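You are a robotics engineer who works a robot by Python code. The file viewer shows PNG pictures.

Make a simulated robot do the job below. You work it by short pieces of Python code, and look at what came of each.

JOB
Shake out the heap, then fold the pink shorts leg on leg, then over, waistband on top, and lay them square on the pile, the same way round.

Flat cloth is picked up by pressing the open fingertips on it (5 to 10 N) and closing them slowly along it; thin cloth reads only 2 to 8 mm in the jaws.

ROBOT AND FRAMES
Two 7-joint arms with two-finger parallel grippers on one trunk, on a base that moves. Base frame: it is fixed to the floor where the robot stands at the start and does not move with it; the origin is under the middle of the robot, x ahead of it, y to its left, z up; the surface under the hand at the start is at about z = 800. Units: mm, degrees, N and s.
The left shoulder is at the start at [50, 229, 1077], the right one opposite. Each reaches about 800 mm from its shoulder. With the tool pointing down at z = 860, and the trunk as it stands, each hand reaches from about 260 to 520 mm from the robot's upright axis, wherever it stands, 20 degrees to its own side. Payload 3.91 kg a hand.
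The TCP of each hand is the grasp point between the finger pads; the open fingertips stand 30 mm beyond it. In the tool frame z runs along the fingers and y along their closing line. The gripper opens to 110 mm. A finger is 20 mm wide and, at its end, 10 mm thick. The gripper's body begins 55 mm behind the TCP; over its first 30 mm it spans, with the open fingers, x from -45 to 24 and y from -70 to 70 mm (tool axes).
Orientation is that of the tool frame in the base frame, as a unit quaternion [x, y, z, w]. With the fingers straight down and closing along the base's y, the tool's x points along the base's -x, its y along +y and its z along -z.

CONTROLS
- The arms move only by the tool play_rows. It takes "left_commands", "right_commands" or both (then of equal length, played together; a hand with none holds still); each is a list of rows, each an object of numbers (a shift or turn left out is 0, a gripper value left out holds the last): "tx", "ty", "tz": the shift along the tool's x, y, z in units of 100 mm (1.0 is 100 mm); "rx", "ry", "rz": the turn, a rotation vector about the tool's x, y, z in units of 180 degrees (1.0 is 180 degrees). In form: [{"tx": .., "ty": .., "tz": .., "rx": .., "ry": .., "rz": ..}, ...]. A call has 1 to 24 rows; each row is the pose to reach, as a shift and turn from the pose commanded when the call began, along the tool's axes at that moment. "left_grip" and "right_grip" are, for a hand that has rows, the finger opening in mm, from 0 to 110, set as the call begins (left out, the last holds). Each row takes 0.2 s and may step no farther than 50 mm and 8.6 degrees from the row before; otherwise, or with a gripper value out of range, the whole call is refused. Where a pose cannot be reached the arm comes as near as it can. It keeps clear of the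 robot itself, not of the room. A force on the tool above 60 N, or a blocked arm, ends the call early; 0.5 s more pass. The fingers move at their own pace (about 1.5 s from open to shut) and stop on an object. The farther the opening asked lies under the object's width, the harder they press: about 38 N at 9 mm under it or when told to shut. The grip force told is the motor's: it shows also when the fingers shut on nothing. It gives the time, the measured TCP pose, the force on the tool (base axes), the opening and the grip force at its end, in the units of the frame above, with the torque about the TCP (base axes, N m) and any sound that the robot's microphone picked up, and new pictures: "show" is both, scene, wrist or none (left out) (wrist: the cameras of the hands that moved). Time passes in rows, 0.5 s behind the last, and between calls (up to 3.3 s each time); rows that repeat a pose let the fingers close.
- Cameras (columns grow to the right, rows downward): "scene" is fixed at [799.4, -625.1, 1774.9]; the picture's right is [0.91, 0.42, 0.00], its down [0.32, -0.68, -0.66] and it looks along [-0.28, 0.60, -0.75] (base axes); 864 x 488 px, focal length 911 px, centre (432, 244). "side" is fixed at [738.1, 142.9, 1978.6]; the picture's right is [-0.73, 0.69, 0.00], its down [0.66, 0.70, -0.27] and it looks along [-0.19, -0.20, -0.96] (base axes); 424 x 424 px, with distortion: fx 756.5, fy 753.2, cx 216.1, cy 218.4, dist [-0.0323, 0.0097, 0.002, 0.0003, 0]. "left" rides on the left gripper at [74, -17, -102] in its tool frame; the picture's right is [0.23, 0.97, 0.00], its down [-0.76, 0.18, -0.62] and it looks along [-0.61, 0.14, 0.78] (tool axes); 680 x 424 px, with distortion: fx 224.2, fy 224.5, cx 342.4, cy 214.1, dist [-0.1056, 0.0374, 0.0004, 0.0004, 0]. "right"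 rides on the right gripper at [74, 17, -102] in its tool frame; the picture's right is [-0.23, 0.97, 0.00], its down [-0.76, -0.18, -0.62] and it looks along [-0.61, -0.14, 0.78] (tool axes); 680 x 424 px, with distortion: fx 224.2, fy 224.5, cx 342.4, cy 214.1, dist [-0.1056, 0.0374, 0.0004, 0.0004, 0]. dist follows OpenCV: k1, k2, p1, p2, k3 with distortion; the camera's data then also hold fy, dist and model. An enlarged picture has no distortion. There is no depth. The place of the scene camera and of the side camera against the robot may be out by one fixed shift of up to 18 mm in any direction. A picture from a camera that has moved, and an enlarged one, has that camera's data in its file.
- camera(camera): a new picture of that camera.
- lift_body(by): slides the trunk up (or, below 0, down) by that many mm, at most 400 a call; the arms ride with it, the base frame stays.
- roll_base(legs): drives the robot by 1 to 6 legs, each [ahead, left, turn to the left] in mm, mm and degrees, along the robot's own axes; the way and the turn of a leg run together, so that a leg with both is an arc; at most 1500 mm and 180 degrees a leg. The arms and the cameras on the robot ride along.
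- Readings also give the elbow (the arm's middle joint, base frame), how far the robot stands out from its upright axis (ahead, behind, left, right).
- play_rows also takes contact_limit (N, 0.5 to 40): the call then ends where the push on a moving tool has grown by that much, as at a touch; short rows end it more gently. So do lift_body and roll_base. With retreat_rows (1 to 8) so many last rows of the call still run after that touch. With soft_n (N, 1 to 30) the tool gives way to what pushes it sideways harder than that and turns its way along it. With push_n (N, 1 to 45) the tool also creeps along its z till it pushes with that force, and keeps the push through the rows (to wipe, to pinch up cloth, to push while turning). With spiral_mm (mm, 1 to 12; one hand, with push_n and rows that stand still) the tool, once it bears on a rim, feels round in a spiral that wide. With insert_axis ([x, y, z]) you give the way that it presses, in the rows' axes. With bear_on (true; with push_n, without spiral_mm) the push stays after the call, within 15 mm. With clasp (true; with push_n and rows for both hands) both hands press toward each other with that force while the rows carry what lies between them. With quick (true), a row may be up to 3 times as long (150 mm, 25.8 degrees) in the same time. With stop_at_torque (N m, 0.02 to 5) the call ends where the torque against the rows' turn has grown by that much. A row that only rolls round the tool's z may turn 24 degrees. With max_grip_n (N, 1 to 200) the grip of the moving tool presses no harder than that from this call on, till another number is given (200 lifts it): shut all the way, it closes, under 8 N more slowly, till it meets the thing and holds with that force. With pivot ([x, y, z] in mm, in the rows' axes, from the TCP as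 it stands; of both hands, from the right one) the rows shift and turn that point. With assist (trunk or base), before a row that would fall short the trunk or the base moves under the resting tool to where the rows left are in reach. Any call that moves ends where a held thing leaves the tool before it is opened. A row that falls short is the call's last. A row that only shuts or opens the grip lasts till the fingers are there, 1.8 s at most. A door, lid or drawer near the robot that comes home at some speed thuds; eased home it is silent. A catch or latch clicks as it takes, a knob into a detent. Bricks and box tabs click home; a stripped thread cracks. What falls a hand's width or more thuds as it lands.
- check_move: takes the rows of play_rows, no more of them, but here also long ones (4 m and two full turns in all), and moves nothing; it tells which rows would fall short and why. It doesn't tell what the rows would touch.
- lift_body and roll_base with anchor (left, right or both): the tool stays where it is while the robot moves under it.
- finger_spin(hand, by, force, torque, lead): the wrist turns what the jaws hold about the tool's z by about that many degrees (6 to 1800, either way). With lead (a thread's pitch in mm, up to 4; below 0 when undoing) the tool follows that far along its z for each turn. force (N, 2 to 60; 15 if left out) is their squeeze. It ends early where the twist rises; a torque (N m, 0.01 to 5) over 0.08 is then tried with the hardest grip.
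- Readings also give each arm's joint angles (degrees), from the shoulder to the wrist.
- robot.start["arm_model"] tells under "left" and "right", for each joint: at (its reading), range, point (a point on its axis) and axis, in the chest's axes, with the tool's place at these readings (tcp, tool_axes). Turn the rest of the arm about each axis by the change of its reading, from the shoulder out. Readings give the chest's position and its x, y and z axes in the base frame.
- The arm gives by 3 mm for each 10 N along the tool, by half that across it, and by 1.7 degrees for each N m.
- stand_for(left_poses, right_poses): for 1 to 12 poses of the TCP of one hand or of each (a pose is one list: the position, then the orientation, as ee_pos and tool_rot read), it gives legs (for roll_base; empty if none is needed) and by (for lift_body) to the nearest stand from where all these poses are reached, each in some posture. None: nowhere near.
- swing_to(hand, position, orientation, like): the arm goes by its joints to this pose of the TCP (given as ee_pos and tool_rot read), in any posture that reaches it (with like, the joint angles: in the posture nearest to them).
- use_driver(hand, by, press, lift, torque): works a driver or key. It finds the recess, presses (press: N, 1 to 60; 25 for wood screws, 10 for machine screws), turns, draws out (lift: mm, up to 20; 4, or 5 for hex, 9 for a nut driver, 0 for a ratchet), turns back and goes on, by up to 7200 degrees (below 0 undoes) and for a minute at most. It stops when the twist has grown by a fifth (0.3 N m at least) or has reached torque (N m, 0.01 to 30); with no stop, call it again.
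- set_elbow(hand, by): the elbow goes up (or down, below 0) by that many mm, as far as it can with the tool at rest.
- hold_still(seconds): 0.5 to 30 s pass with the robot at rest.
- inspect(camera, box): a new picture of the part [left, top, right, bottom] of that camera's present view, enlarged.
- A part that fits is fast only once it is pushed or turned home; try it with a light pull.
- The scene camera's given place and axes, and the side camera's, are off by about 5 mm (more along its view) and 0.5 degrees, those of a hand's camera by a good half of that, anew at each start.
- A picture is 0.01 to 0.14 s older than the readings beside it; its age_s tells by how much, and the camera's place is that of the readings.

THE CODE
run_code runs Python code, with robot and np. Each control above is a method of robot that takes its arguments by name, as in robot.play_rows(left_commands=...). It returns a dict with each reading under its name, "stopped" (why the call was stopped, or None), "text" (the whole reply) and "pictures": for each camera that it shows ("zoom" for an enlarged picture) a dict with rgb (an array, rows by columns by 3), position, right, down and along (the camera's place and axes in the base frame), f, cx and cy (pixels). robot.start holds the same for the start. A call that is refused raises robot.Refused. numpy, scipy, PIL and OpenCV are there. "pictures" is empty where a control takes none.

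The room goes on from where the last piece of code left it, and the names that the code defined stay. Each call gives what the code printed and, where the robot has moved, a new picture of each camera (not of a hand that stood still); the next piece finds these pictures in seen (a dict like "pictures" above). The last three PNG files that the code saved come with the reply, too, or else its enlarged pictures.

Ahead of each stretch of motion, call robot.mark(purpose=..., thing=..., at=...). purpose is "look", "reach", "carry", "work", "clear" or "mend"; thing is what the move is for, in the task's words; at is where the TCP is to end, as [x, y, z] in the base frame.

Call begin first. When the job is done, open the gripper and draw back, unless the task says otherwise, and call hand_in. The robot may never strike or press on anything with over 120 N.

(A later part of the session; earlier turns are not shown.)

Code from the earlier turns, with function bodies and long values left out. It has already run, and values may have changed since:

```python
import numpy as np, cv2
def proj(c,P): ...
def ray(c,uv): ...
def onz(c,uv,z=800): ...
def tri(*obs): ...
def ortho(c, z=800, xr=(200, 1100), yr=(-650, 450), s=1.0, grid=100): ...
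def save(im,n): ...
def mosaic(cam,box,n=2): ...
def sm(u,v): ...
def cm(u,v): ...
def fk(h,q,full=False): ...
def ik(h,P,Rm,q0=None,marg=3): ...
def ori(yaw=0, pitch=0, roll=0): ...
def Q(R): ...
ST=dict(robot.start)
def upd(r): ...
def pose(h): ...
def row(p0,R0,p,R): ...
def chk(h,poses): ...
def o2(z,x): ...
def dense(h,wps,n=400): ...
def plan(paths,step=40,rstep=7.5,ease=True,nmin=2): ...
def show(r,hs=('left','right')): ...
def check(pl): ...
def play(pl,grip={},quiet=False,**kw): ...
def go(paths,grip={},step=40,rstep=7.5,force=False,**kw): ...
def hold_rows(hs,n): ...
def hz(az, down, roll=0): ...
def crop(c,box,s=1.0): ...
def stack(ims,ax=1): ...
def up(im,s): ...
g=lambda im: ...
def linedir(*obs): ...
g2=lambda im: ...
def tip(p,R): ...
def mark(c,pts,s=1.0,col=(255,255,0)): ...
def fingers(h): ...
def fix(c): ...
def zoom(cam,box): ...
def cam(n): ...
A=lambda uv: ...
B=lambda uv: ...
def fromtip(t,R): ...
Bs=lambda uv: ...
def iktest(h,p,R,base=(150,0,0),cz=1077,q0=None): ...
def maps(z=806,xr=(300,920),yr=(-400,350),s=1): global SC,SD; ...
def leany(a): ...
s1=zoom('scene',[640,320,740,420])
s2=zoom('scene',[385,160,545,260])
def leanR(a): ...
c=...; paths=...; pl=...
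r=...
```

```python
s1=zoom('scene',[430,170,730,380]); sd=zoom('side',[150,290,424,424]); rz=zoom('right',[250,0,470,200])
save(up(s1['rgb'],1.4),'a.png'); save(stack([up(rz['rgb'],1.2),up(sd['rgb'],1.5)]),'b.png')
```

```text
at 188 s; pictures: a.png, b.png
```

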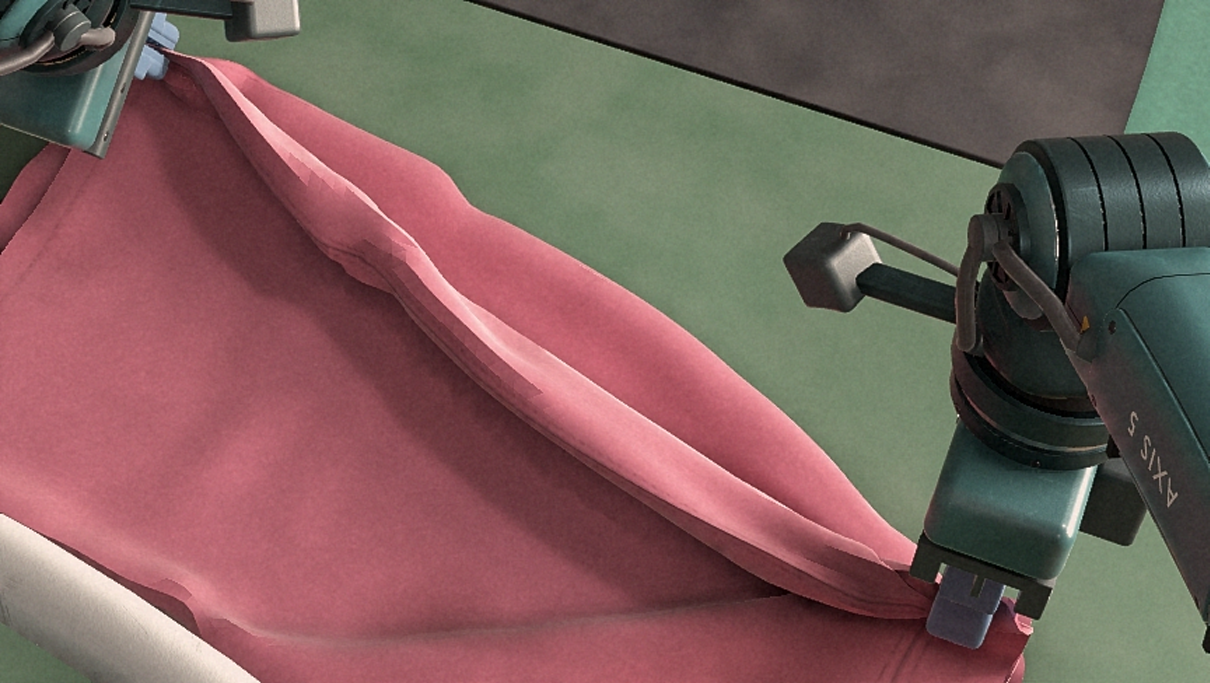

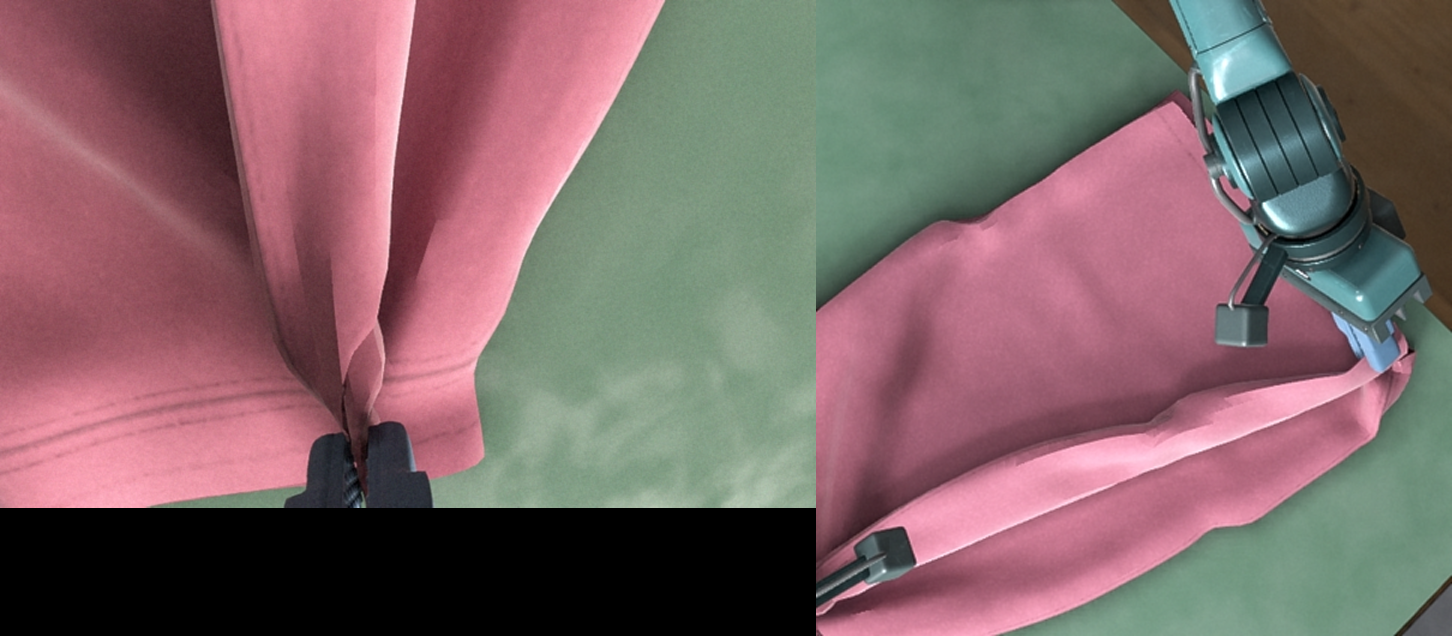

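```python
paths={'left':[fromtip([415,226,820],leany(38))],'right':[fromtip([823,80,818],leanR(0))]}
r=go(paths,step=12,force=False)
s1=zoom('scene',[430,170,730,380])
robot.mark(purpose='clear',thing='pink shorts: let go after the first fold',at=[430,170,930])
r=upd(robot.play_rows(**hold_rows(['left','right'],1),left_grip=20,right_grip=26))
paths={'left':[fromtip([415,222,850],leany(38)),fromtip([440,180,905],leany(32))],'right':[fromtip([823,84,850],leanR(0)),fromtip([815,70,910],leanR(0))]}
r=go(paths,step=25)
s2=zoom('scene',[430,170,730,380])
save(stack([s1['rgb'],s2['rgb']],0),'a.png'); save(maps(z=818),'b.png')
```

```text
t 189.8 stopped None base [647.6, -559.1, 91.3] chest [646.8, -557.3, 1106.3]
  left [415.6, 205.1, 843.7] z [-0.01  0.61 -0.79] x [ 1.    0.01 -0.  ] F [0.5, -0.5, 1.5] w 2.4 g 38.5 q [79, 0, -73, 2, -109, 42, -88] elb [431.1, -205.0, 1052.8]
  right [822.8, 80.4, 849.2] z [ 0.  0. -1.] x [-1.  0. -0.] F [-0.1, 0.3, 3.5] w 4.8 g 38.1 q [90, 14, -110, 38, -74, 78, -66] elb [923.9, -196.0, 1098.0]
left hand would fall short: row 2 (row 2: joint 4 at its end (1 is at the shoulder); short by 15.0 mm and 0.0 degrees; another posture of the arm reaches the last pose; with assist the robot looks for a place from which the rows are in reach)
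Traceback (most recent call last):
  File "code69", line 8, in <module>
    r=go(paths,step=25)
  File "code6", line 54, in go
    if not force: raise RuntimeError('not in reach')
                  ^^^^^^^^^^^^^^^^^^^^^^^^^^^^^^^^^^
RuntimeError: not in reach
at 191 s; pictures: scene, right, left, side, 288_zoom.png
```

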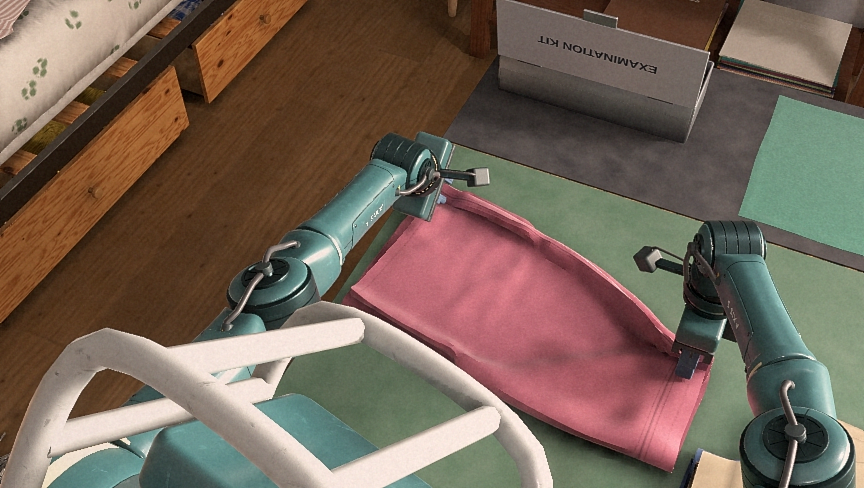

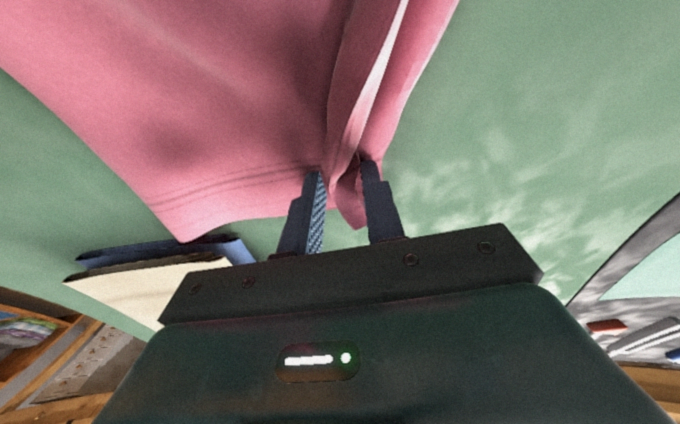

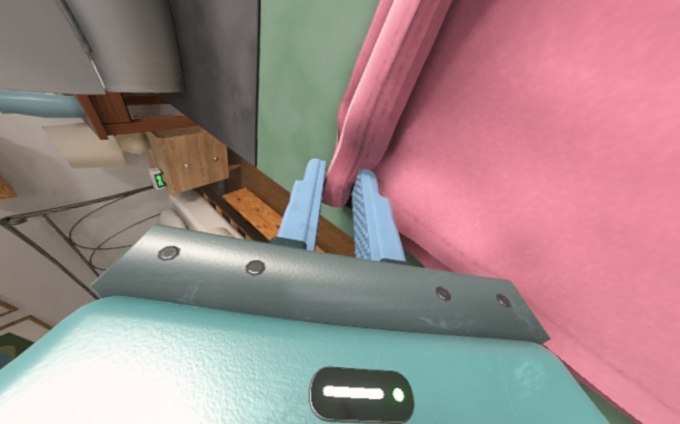

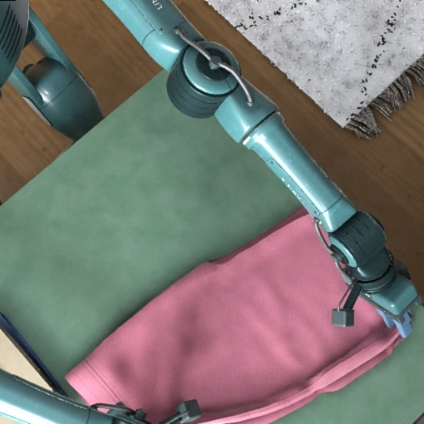

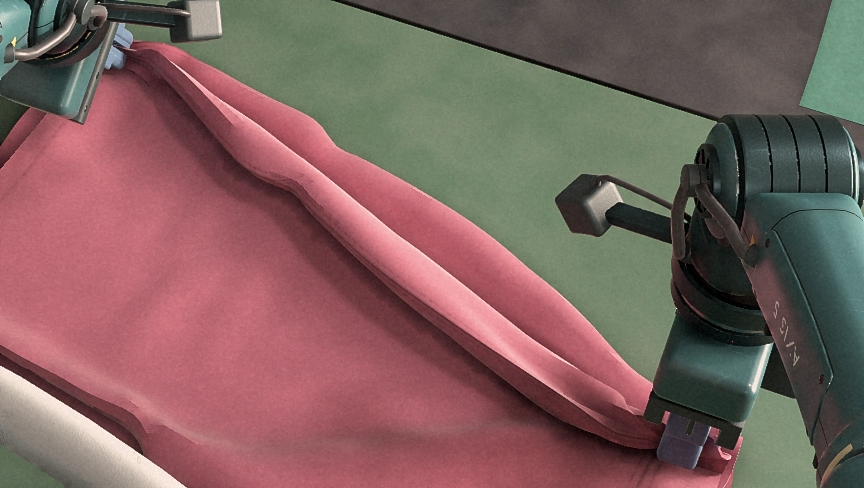

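```python
paths={'left':[fromtip([415,224,850],leany(43)),fromtip([430,185,905],leany(38))],'right':[fromtip([823,84,850],leanR(0)),fromtip([815,70,910],leanR(0))]}
r=go(paths,step=25)
s2=zoom('scene',[430,170,730,380])
save(up(s2['rgb'],1.4),'a.png'); save(maps(z=818),'b.png')
```

```text
left hand would fall short: row 1, 2, 3, 4, 5, 6 (row 1: joint 4 at its end (1 is at the shoulder); short by 4.0 mm and 1.0 degrees; another posture of the arm reaches the last pose; with assist the robot looks for a place from which the rows are in reach)
Traceback (most recent call last):
  File "code70", line 3, in <module>
    r=go(paths,step=25)
  File "code6", line 54, in go
    if not force: raise RuntimeError('not in reach')
                  ^^^^^^^^^^^^^^^^^^^^^^^^^^^^^^^^^^
RuntimeError: not in reach
at 192 s; pictures: scene, side
```

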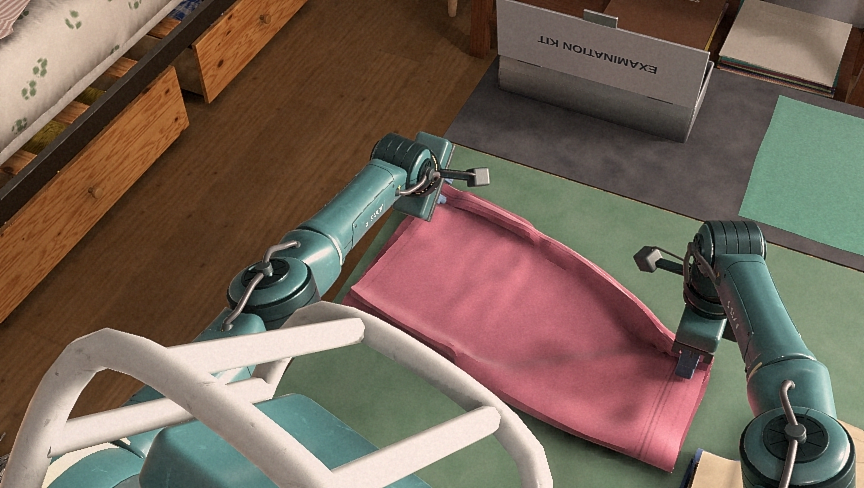

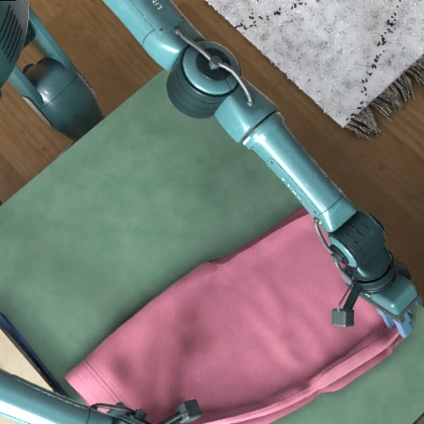

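```python
q=np.array(ST['left_joint angles'])
for j4 in (2,6,10,14,18,22,30):
    q[3]=j4; P,R,pts=fk('left',q,True); print(j4,round(np.linalg.norm(pts[5]-pts[1]),1),end=' | ')
print()
for name,wp in [('a',[fromtip([415,228,850],leany(36)),fromtip([430,185,905],leany(32))]),
                ('b',[fromtip([415,226,860],leany(36)),fromtip([440,170,905],leany(32))]),
                ('c',[fromtip([415,222,850],leany(34)),fromtip([440,170,905],leany(30))])]:
    for st in (15,25,40):
        pl=plan({'left':wp},step=st); print(name,st,check(pl)[:150])
```

```text
2 610.6 | 6 611.2 | 10 611.2 | 14 610.3 | 18 608.7 | 22 606.4 | 30 599.6 | 
a 15 left hand would fall short: row 1, 2, 3 (row 1: joint 4 at its end (1 is at the shoulder); short by 9.0 mm and 0.0 degrees; another posture of the arm
a 25 left hand would fall short: row 1, 2, 3 (row 1: joint 4 at its end (1 is at the shoulder); short by 12.0 mm and 1.0 degrees; another posture of the ar
a 40 left hand would fall short: row 1, 2 (row 1: joint 4 at its end (1 is at the shoulder); short by 19.0 mm and 1.0 degrees; another posture of the arm r
b 15 left hand would fall short: row 2 (row 2: the arm is stretched; short by 9.0 mm and 0.0 degrees; another posture of the arm reaches the last pose; wit
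b 25 left hand would fall short: row 2 (row 2: the arm is stretched; short by 11.0 mm and 1.0 degrees; another posture of the arm reaches the last pose; wi
b 40 every row is in reach
c 15 left hand would fall short: row 1, 2, 3 (row 1: joint 4 at its end (1 is at the shoulder); short by 8.0 mm and 1.0 degrees; another posture of the arm
c 25 left hand would fall short: row 1, 2 (row 1: joint 4 at its end (1 is at the shoulder); short by 13.0 mm and 1.0 degrees; another posture of the arm r
c 40 left hand would fall short: row 1 (row 1: joint 4 at its end (1 is at the shoulder); short by 20.0 mm and 2.0 degrees; another posture of the arm reac
at 192 s; pictures: scene, side
```

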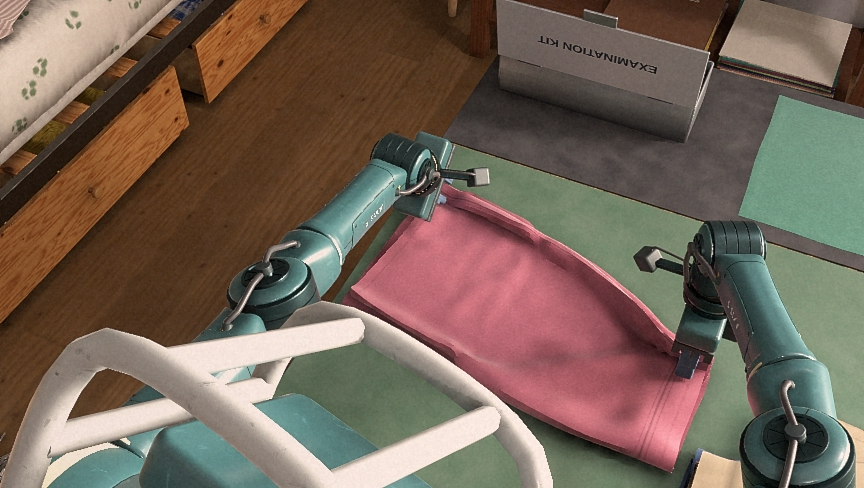

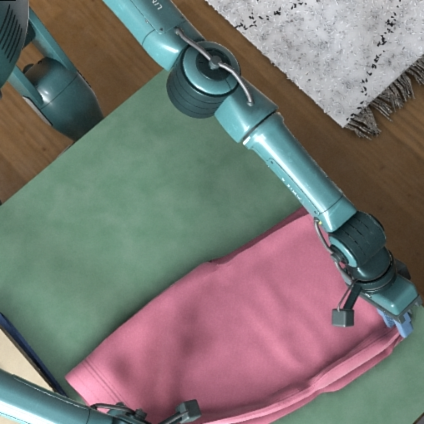

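```python
paths={'left':[fromtip([415,226,860],leany(36)),fromtip([440,170,905],leany(32))],'right':[fromtip([823,84,858],leanR(0)),fromtip([830,40,915],leanR(0))]}
r=go(paths,step=40)
s2=zoom('scene',[430,170,730,380])
save(up(s2['rgb'],1.4),'a.png'); save(maps(z=818),'b.png')
```

```text
t 193.2 stopped None base [649.8, -555.4, 91.0] chest [646.9, -556.8, 1105.2]
  left [439.6, 155.4, 929.7] z [ 0.01  0.53 -0.85] x [1.   0.   0.01] F [0.0, -0.1, 0.2] w 20.4 g 0.1 q [84, 22, -79, 52, -116, 65, -59] elb [314.0, -218.8, 1077.0]
  right [830.2, 40.2, 945.3] z [-0.  0. -1.] x [-1.  0.  0.] F [0.1, 0.1, 0.0] w 26.0 g 0.2 q [103, 25, -110, 61, -73, 84, -56] elb [983.0, -218.0, 1163.0]
at 193 s; pictures: scene, right, left, side, a.png, b.png
```

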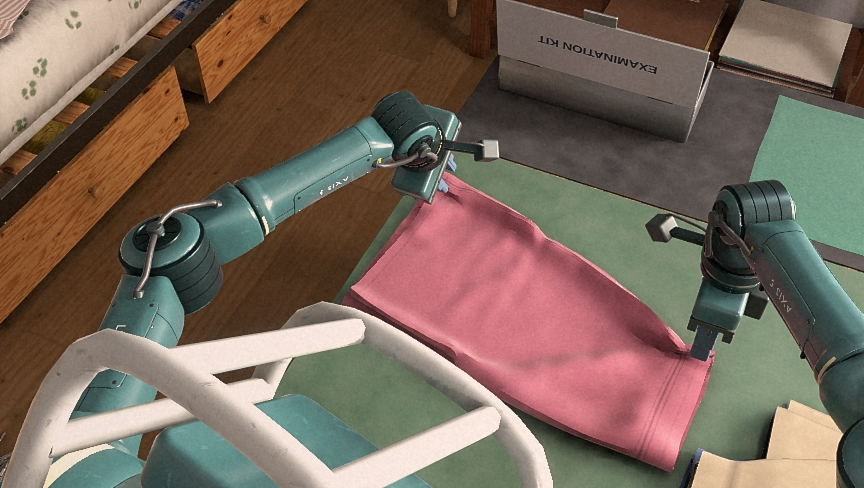

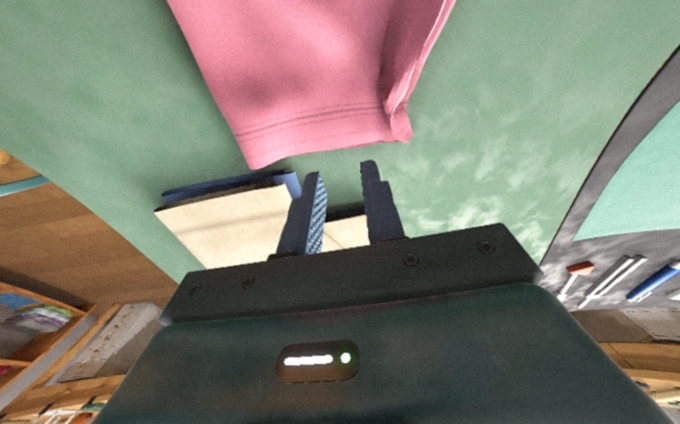

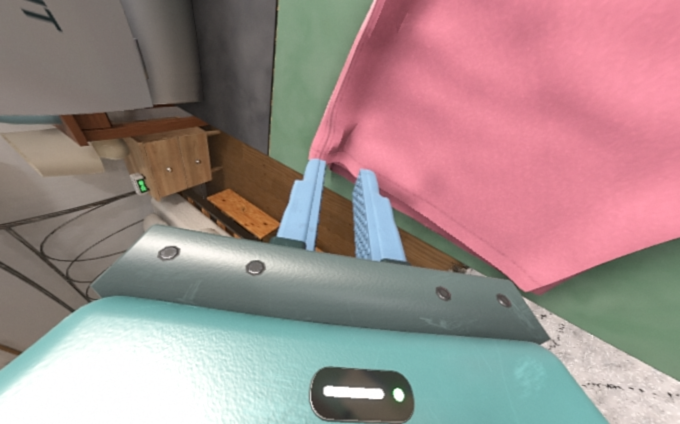

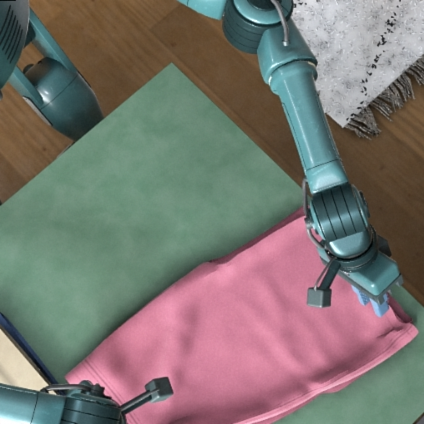

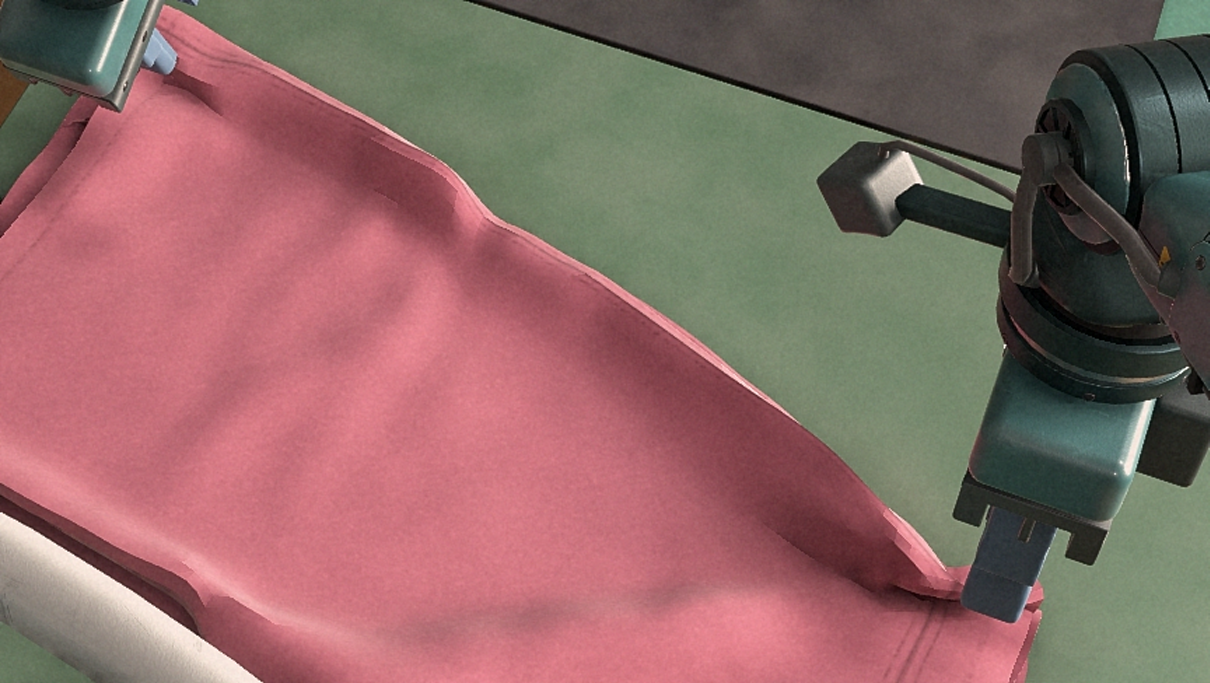

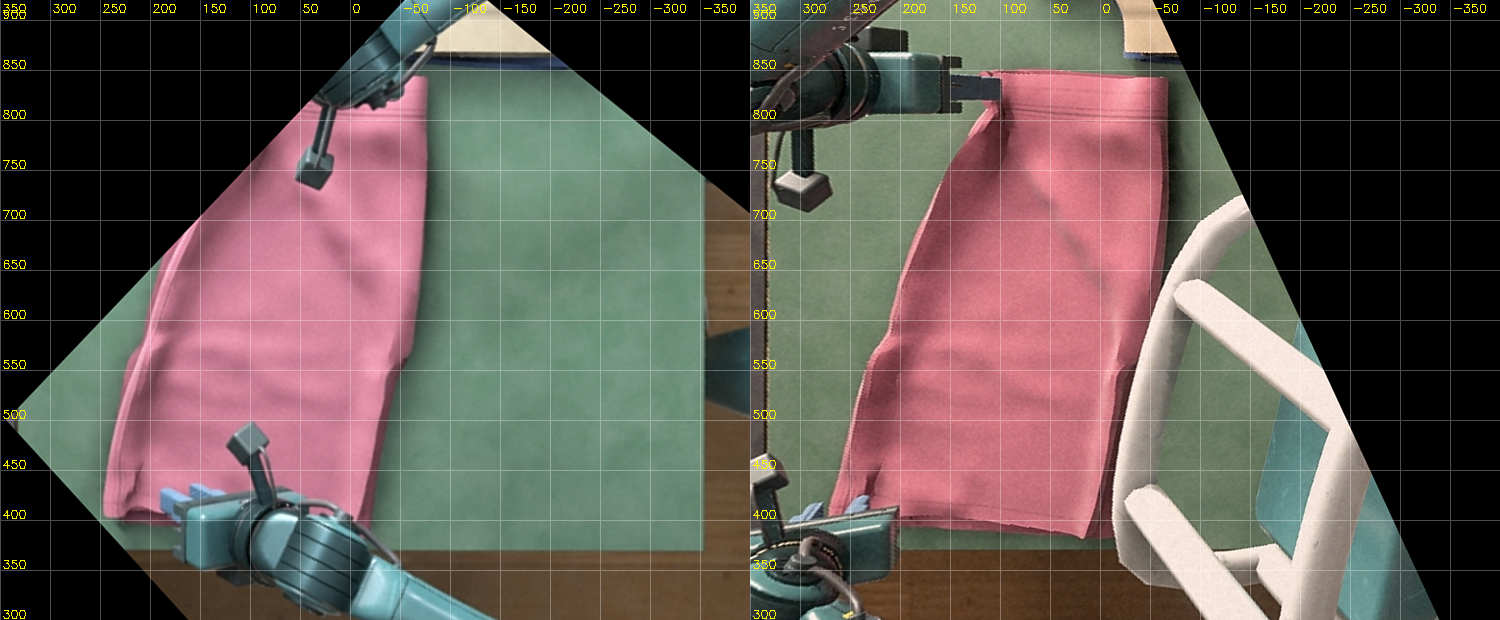

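```python
def tl(ax,ay,xdir=(0,1,0)): return o2([np.tan(np.radians(ax)),np.tan(np.radians(ay)),-1],xdir)
for bx in (850,880):
    b=(bx,-553,91); q=None
    for nm,t,R in [('pinch',[838,22,803],tl(-14,0)),('top',[588,31,1020],tl(0,12)),('end',[352,46,830],tl(10,25)),('end2',[352,46,830],tl(20,30)),('far pick',[590,175,805],tl(-10,27))]:
        print(bx,nm,iktest('left',*fromtip(t,R),b,1105))
    print(bx,'near pick',iktest('right',*fromtip([590,-35,805],tl(-18,10,(0,-1,0))),b,1105),iktest('right',*fromtip([590,-35,805],tl(-18,10,(0,1,0))),b,1105))
```

```text
850 pinch ([78, -14, -80, 29, -118, 95, 41], np.float64(0.0), 'elb', [709.0, -216.0, 1045.0])
850 top ([94, 38, -73, 74, -99, 101, 34], np.float64(0.0), 'elb', [440.0, -255.0, 1131.0])
850 end ([69, 58, -68, 56, -89, 63, -6], np.float64(0.0), 'elb', [363.0, -342.0, 1047.0])
850 end2 ([64, 59, -62, 52, -78, 62, -13], np.float64(0.0), 'elb', [362.0, -349.0, 1037.0])
850 far pick ([75, 16, -75, 36, -126, 63, 21], np.float64(0.0), 'elb', [551.0, -213.0, 1032.0])
850 near pick ([77, -20, -90, 45, -104, 60, -112], np.float64(22.8), 'elb', [948.0, -224.0, 1041.0]) ([77, -20, -90, 45, -104, 60, 68], np.float64(22.8), 'elb', [948.0, -224.0, 1041.0])
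880 pinch ([76, -6, -79, 39, -118, 97, 43], np.float64(0.0), 'elb', [699.0, -208.0, 1037.0])
880 top ([93, 41, -70, 73, -100, 101, 30], np.float64(0.0), 'elb', [459.0, -263.0, 1126.0])
880 end ([69, 56, -65, 48, -88, 65, -14], np.float64(0.0), 'elb', [399.0, -335.0, 1045.0])
880 end2 ([65, 56, -58, 41, -79, 66, -21], np.float64(0.0), 'elb', [401.0, -336.0, 1035.0])
880 far pick ([75, 18, -74, 35, -125, 62, 18], np.float64(0.0), 'elb', [566.0, -217.0, 1033.0])
880 near pick ([76, -20, -90, 47, -106, 57, -109], np.float64(43.6), 'elb', [978.0, -225.0, 1037.0]) ([76, -20, -90, 47, -106, 57, 71], np.float64(43.6), 'elb', [978.0, -225.0, 1037.0])
at 193 s; pictures: none, as the robot has not moved
```

```python
robot.mark(purpose='reach',thing='pink shorts: middle of the waistband',at=[845,22,832])
r=upd(robot.roll_base(legs=[[4,-218,0]])); show(r)
Rp=tl(-14,0)
r=go({'left':[fromtip([790,60,900],tl(-8,8,(.4,1,0))),fromtip([846,22,850],Rp)]},grip={'left':46},step=35)
lz=zoom('left',[230,60,450,240]); save(up(lz['rgb'],1.5),'a.png')
save(ortho(lz,z=815,xr=(760,900),yr=(-60,130),s=4,grid=20),'b.png')
```

```text
t 195.9 stopped None base [862.9, -545.5, 90.8] chest [864.2, -550.0, 1105.3]
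  left [658.7, 162.7, 930.1] z [ 0.01  0.53 -0.85] x [ 1.   -0.    0.01] F [0.1, -0.1, 0.5] w 20.4 g 0.0 q [84, 22, -79, 52, -116, 65, -59] elb [533.1, -210.7, 1077.0]
  right [1048.9, 46.8, 945.1] z [-0. -0. -1.] x [-1.  0.  0.] F [0.0, 0.3, 0.1] w 26.0 g 0.2 q [103, 25, -110, 61, -73, 84, -56] elb [1201.1, -211.0, 1163.0]
t 199.2 stopped None base [863.2, -545.5, 90.8] chest [864.2, -549.9, 1105.3]
  left [852.9, 21.2, 879.2] z [-0.24  0.   -0.97] x [0. 1. 0.] F [-0.3, 0.6, 0.7] w 46.4 g 0.1 q [81, -9, -78, 39, -116, 101, 45] elb [698.2, -202.1, 1062.0]
at 199 s; pictures: scene, right, left, side, a.png, b.png
```

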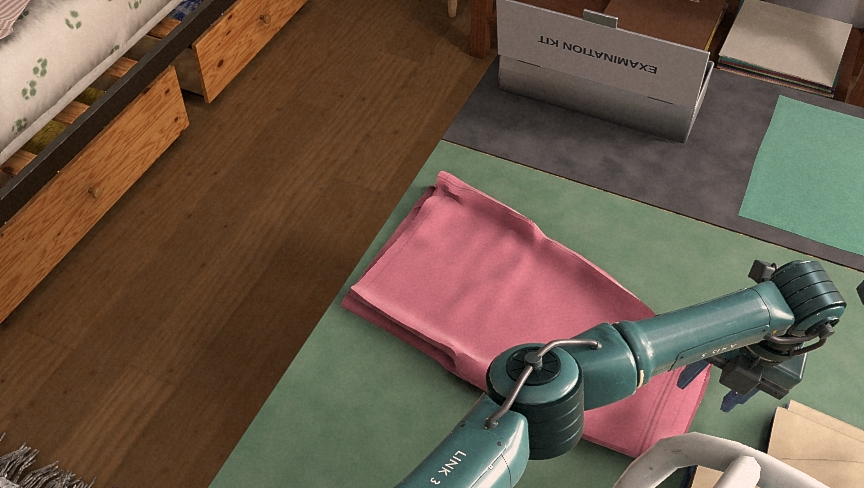

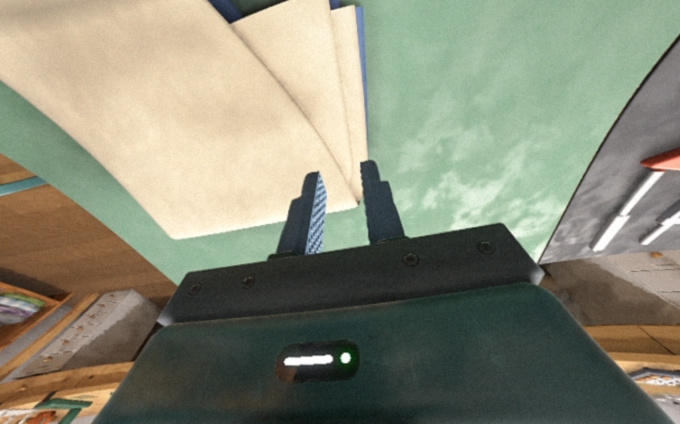

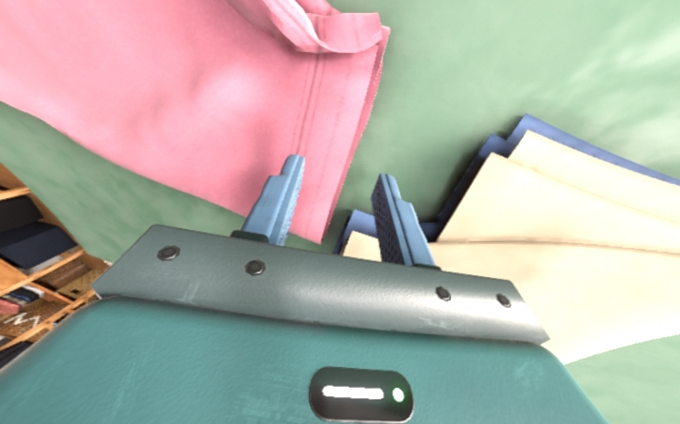

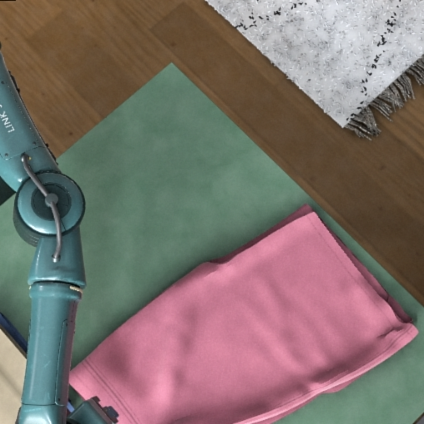

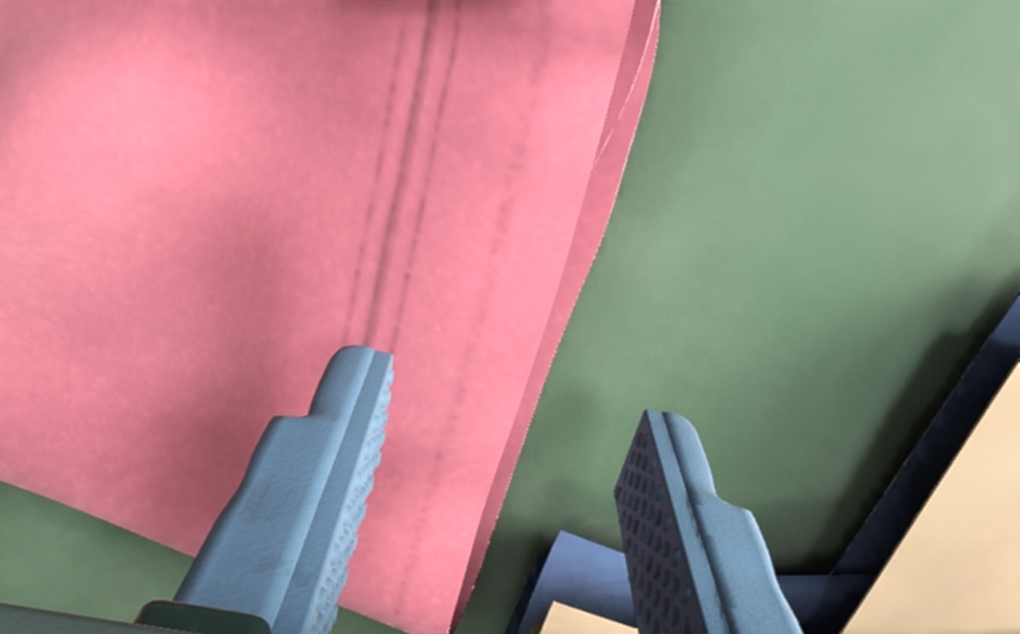

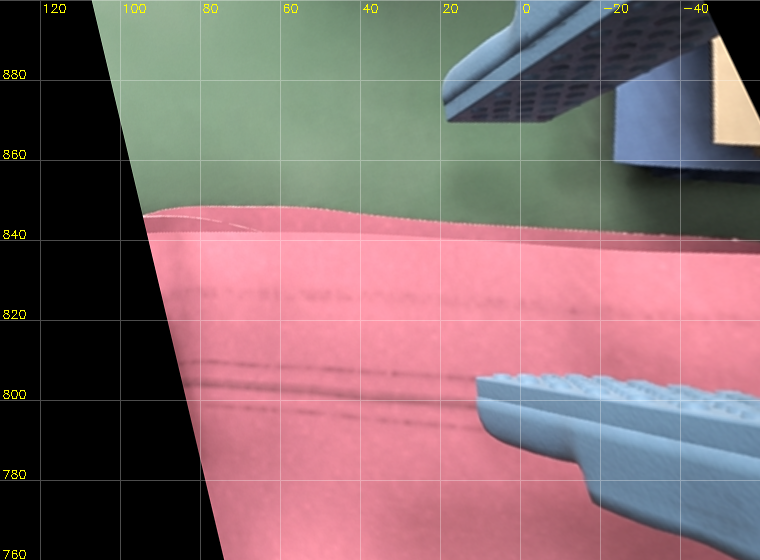

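```python
r=go({'left':[fromtip([832,22,818],Rp)]},grip={'left':40},step=16)
r=go({'left':[fromtip([832,22,803],Rp)]},step=4,contact_limit=3)
t=tip(*pose('left')); print(t)
a1=zoom('left',[270,110,410,230])
p0,R0=pose('left')
pl={'left':[(p0+np.array([-3,0,-1.]),R0),(p0+np.array([-7,0,-2.2]),R0),(p0+np.array([-9,0,-3.]),R0)]}
r=play(pl,grip={'left':22})
a2=zoom('left',[270,110,410,230])
save(stack([a1['rgb'],a2['rgb']]),'a.png')
```

```text
t 200.4 stopped None base [863.2, -545.5, 90.8] chest [864.4, -549.9, 1105.3]
  left [840.4, 22.9, 847.0] z [-0.24  0.   -0.97] x [0. 1. 0.] F [0.0, 0.4, 0.7] w 40.4 g 0.1 q [78, -7, -80, 39, -117, 98, 44] elb [688.1, -203.1, 1046.1]
t 201.8 stopped stopped in row 4 (left hand): the force on the tool changed by as much as was asked; the commanded pose now lies on the row's line, as far along as the tool got base [863.2, -545.5, 90.8] chest [864.4, -550.0, 1105.2]
  left [839.4, 22.5, 839.1] z [-0.24  0.   -0.97] x [0. 1. 0.] F [-0.1, 0.2, 1.5] w 40.4 g 0.1 q [77, -7, -80, 39, -117, 97, 44] elb [688.0, -204.1, 1042.0]
[832.11741292  22.54209588 809.9973858 ]
t 202.7 stopped None base [863.2, -545.5, 90.8] chest [864.5, -550.2, 1105.3]
  left [830.8, 21.8, 837.4] z [-0.24  0.   -0.97] x [0. 1. 0.] F [1.4, 0.6, 3.8] w 22.4 g 0.1 q [77, -5, -80, 42, -117, 98, 45] elb [677.1, -203.0, 1038.9]
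at 203 s; pictures: scene, left, side, a.png
```

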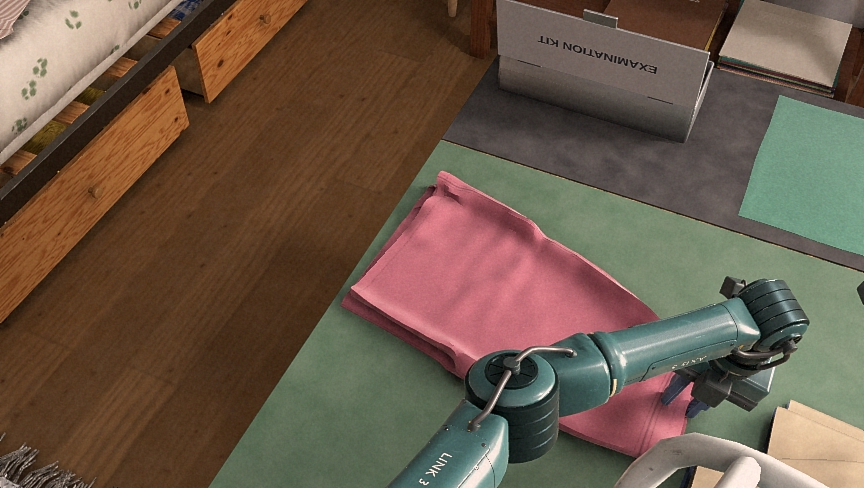

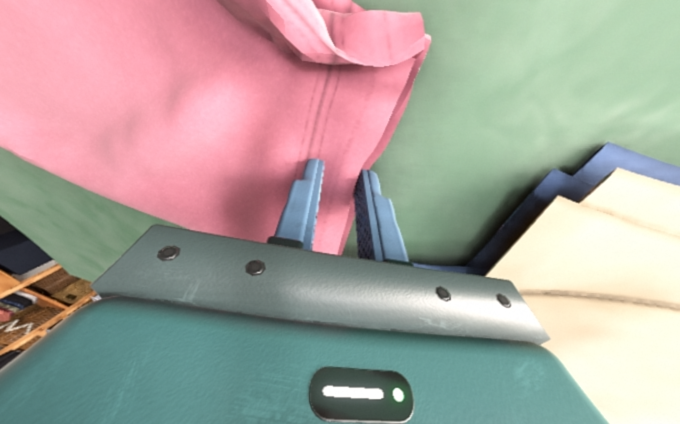

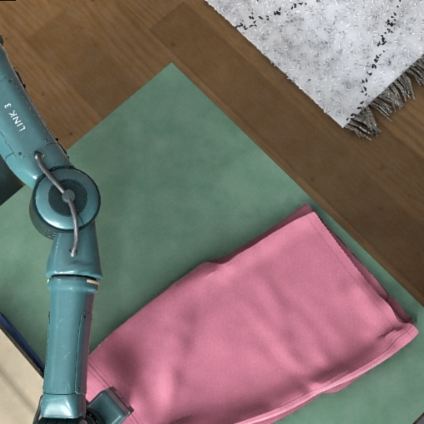

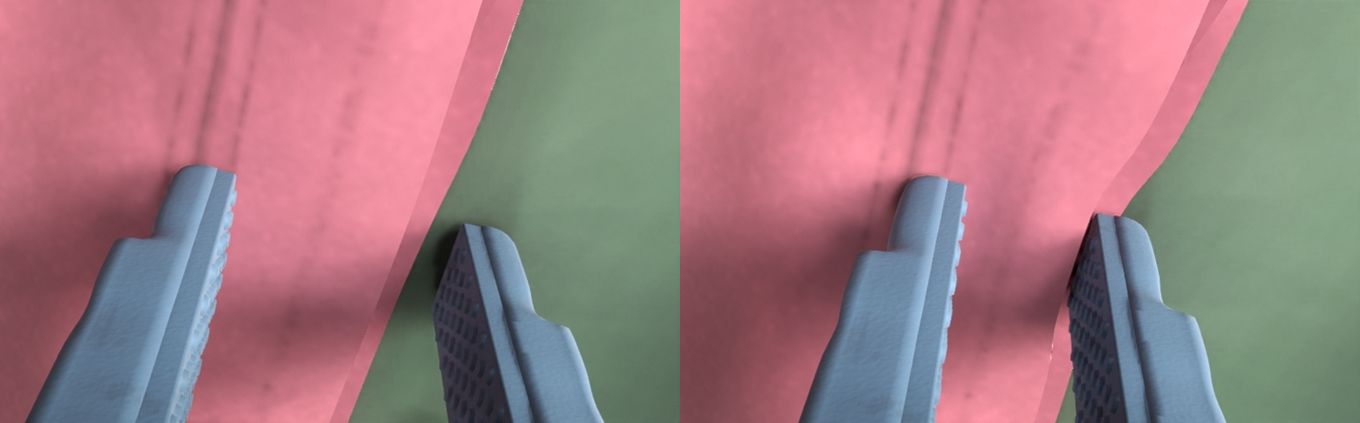

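```python
p0,R0=pose('left'); sgn=np.sign(R0[0,1])
r=upd(robot.play_rows(**hold_rows(['left'],3),push_n=6)); show(r,['left'])
r=upd(robot.play_rows(left_commands=[dict(ty=float(-sgn*v/100)) for v in (2,4,6,6,6)],left_grip=0,push_n=6)); show(r,['left'])
a1=zoom('left',[270,110,410,230])
robot.mark(purpose='work',thing='pink shorts: fold over, waistband on top',at=[352,40,858])
t=tip(*pose('left')); print(t)
r=go({'left':[fromtip([t[0]-8,23,835],Rp),fromtip([t[0]-50,25,880],tl(-12,3))]},step=22)
a2=zoom('left',[230,60,450,240]); rr=cam('right'); s1=zoom('scene',[580,290,780,450])
save(stack([stack([a1['rgb'],a2['rgb']]),s1['rgb']],0),'a.png')
```

```text
t 203.5 stopped None base [863.2, -545.5, 90.8] chest [864.5, -550.3, 1105.3]
  left [830.5, 22.0, 837.3] z [-0.24  0.   -0.97] x [0. 1. 0.] F [1.5, 0.8, 6.6] w 22.4 g 0.1 q [77, -5, -80, 42, -117, 97, 45] elb [677.1, -203.0, 1038.9]
t 204.7 stopped None base [863.2, -545.5, 90.8] chest [864.5, -550.2, 1105.3]
  left [824.3, 21.9, 837.4] z [-0.24  0.   -0.97] x [ 0.  1. -0.] F [1.8, 0.7, 4.7] w 9.6 g 37.7 q [77, -4, -80, 44, -116, 98, 45] elb [669.1, -201.9, 1038.9]
[817.22187228  21.9100828  808.24695545]
t 206.4 stopped None base [863.2, -545.5, 90.8] chest [864.4, -549.9, 1105.2]
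  left [773.3, 23.6, 907.5] z [-0.21  0.04 -0.98] x [0.   1.   0.04] F [0.1, 0.5, 0.3] w 8.8 g 33.5 q [82, 9, -77, 60, -114, 104, 47] elb [603.0, -197.0, 1065.1]
at 206 s; pictures: scene, left, side, a.png
```

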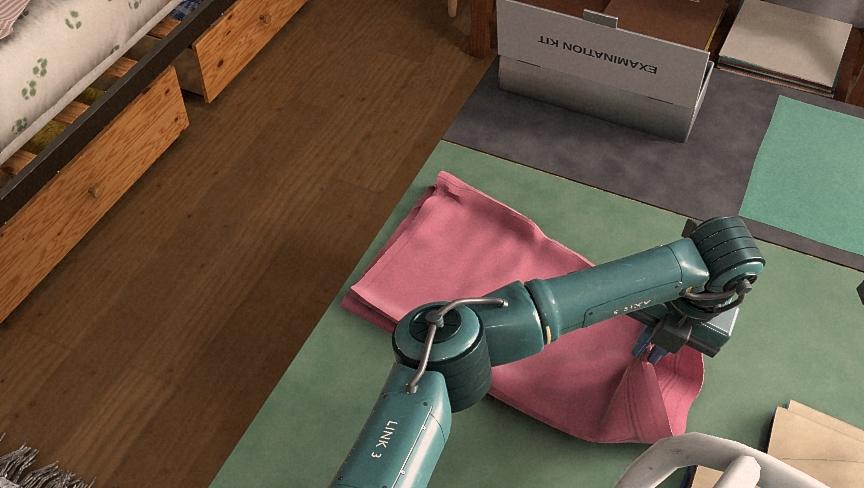

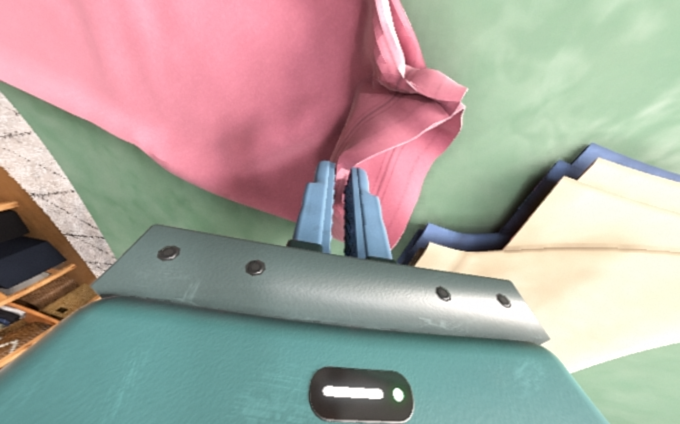

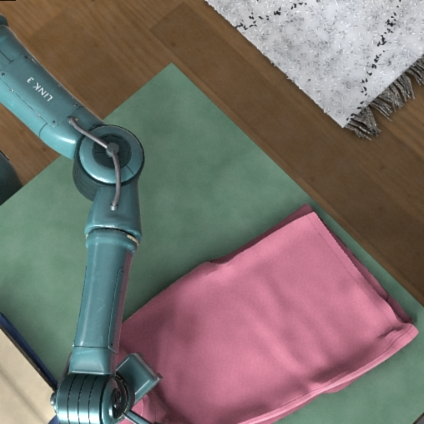

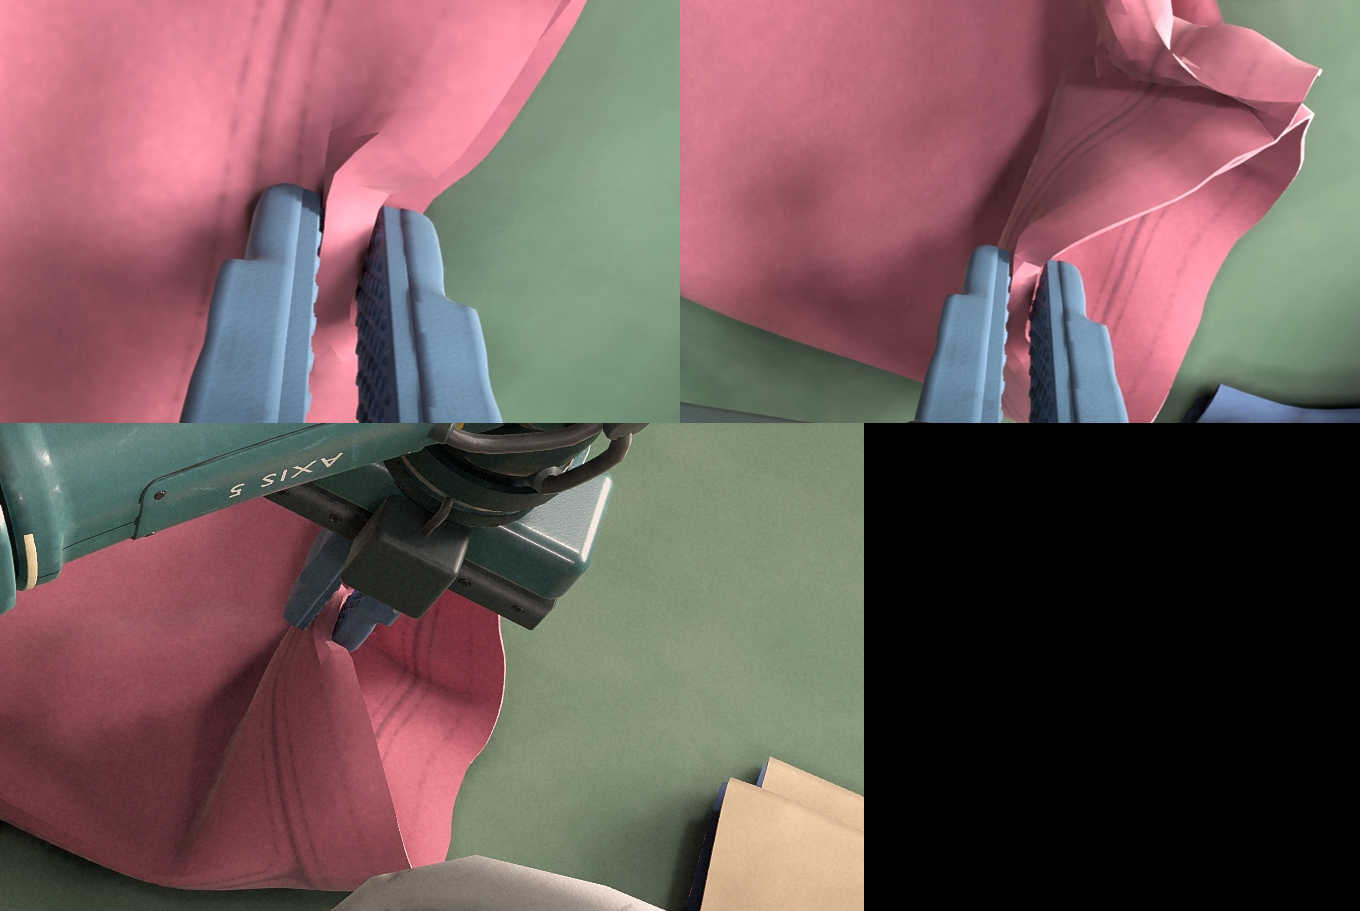

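```python
r=go({'left':[fromtip([690,28,965],tl(-6,8)),fromtip([590,33,1020],tl(0,12)),fromtip([520,37,985],tl(4,17))]},step=28)
save(maps(z=818),'b.png'); s1=zoom('scene',[400,130,720,420]); save(up(s1['rgb'],1.3),'a.png')
```

```text
t 209.5 stopped None base [863.2, -545.5, 90.8] chest [864.6, -549.8, 1106.1]
  left [518.1, 28.8, 1013.3] z [ 0.07  0.3  -0.95] x [-0.01  0.95  0.3 ] F [0.2, 0.0, -0.6] w 8.8 g 34.6 q [84, 50, -64, 78, -102, 93, 24] elb [406.0, -293.0, 1093.9]
at 210 s; pictures: scene, left, side, b.png, a.png
```

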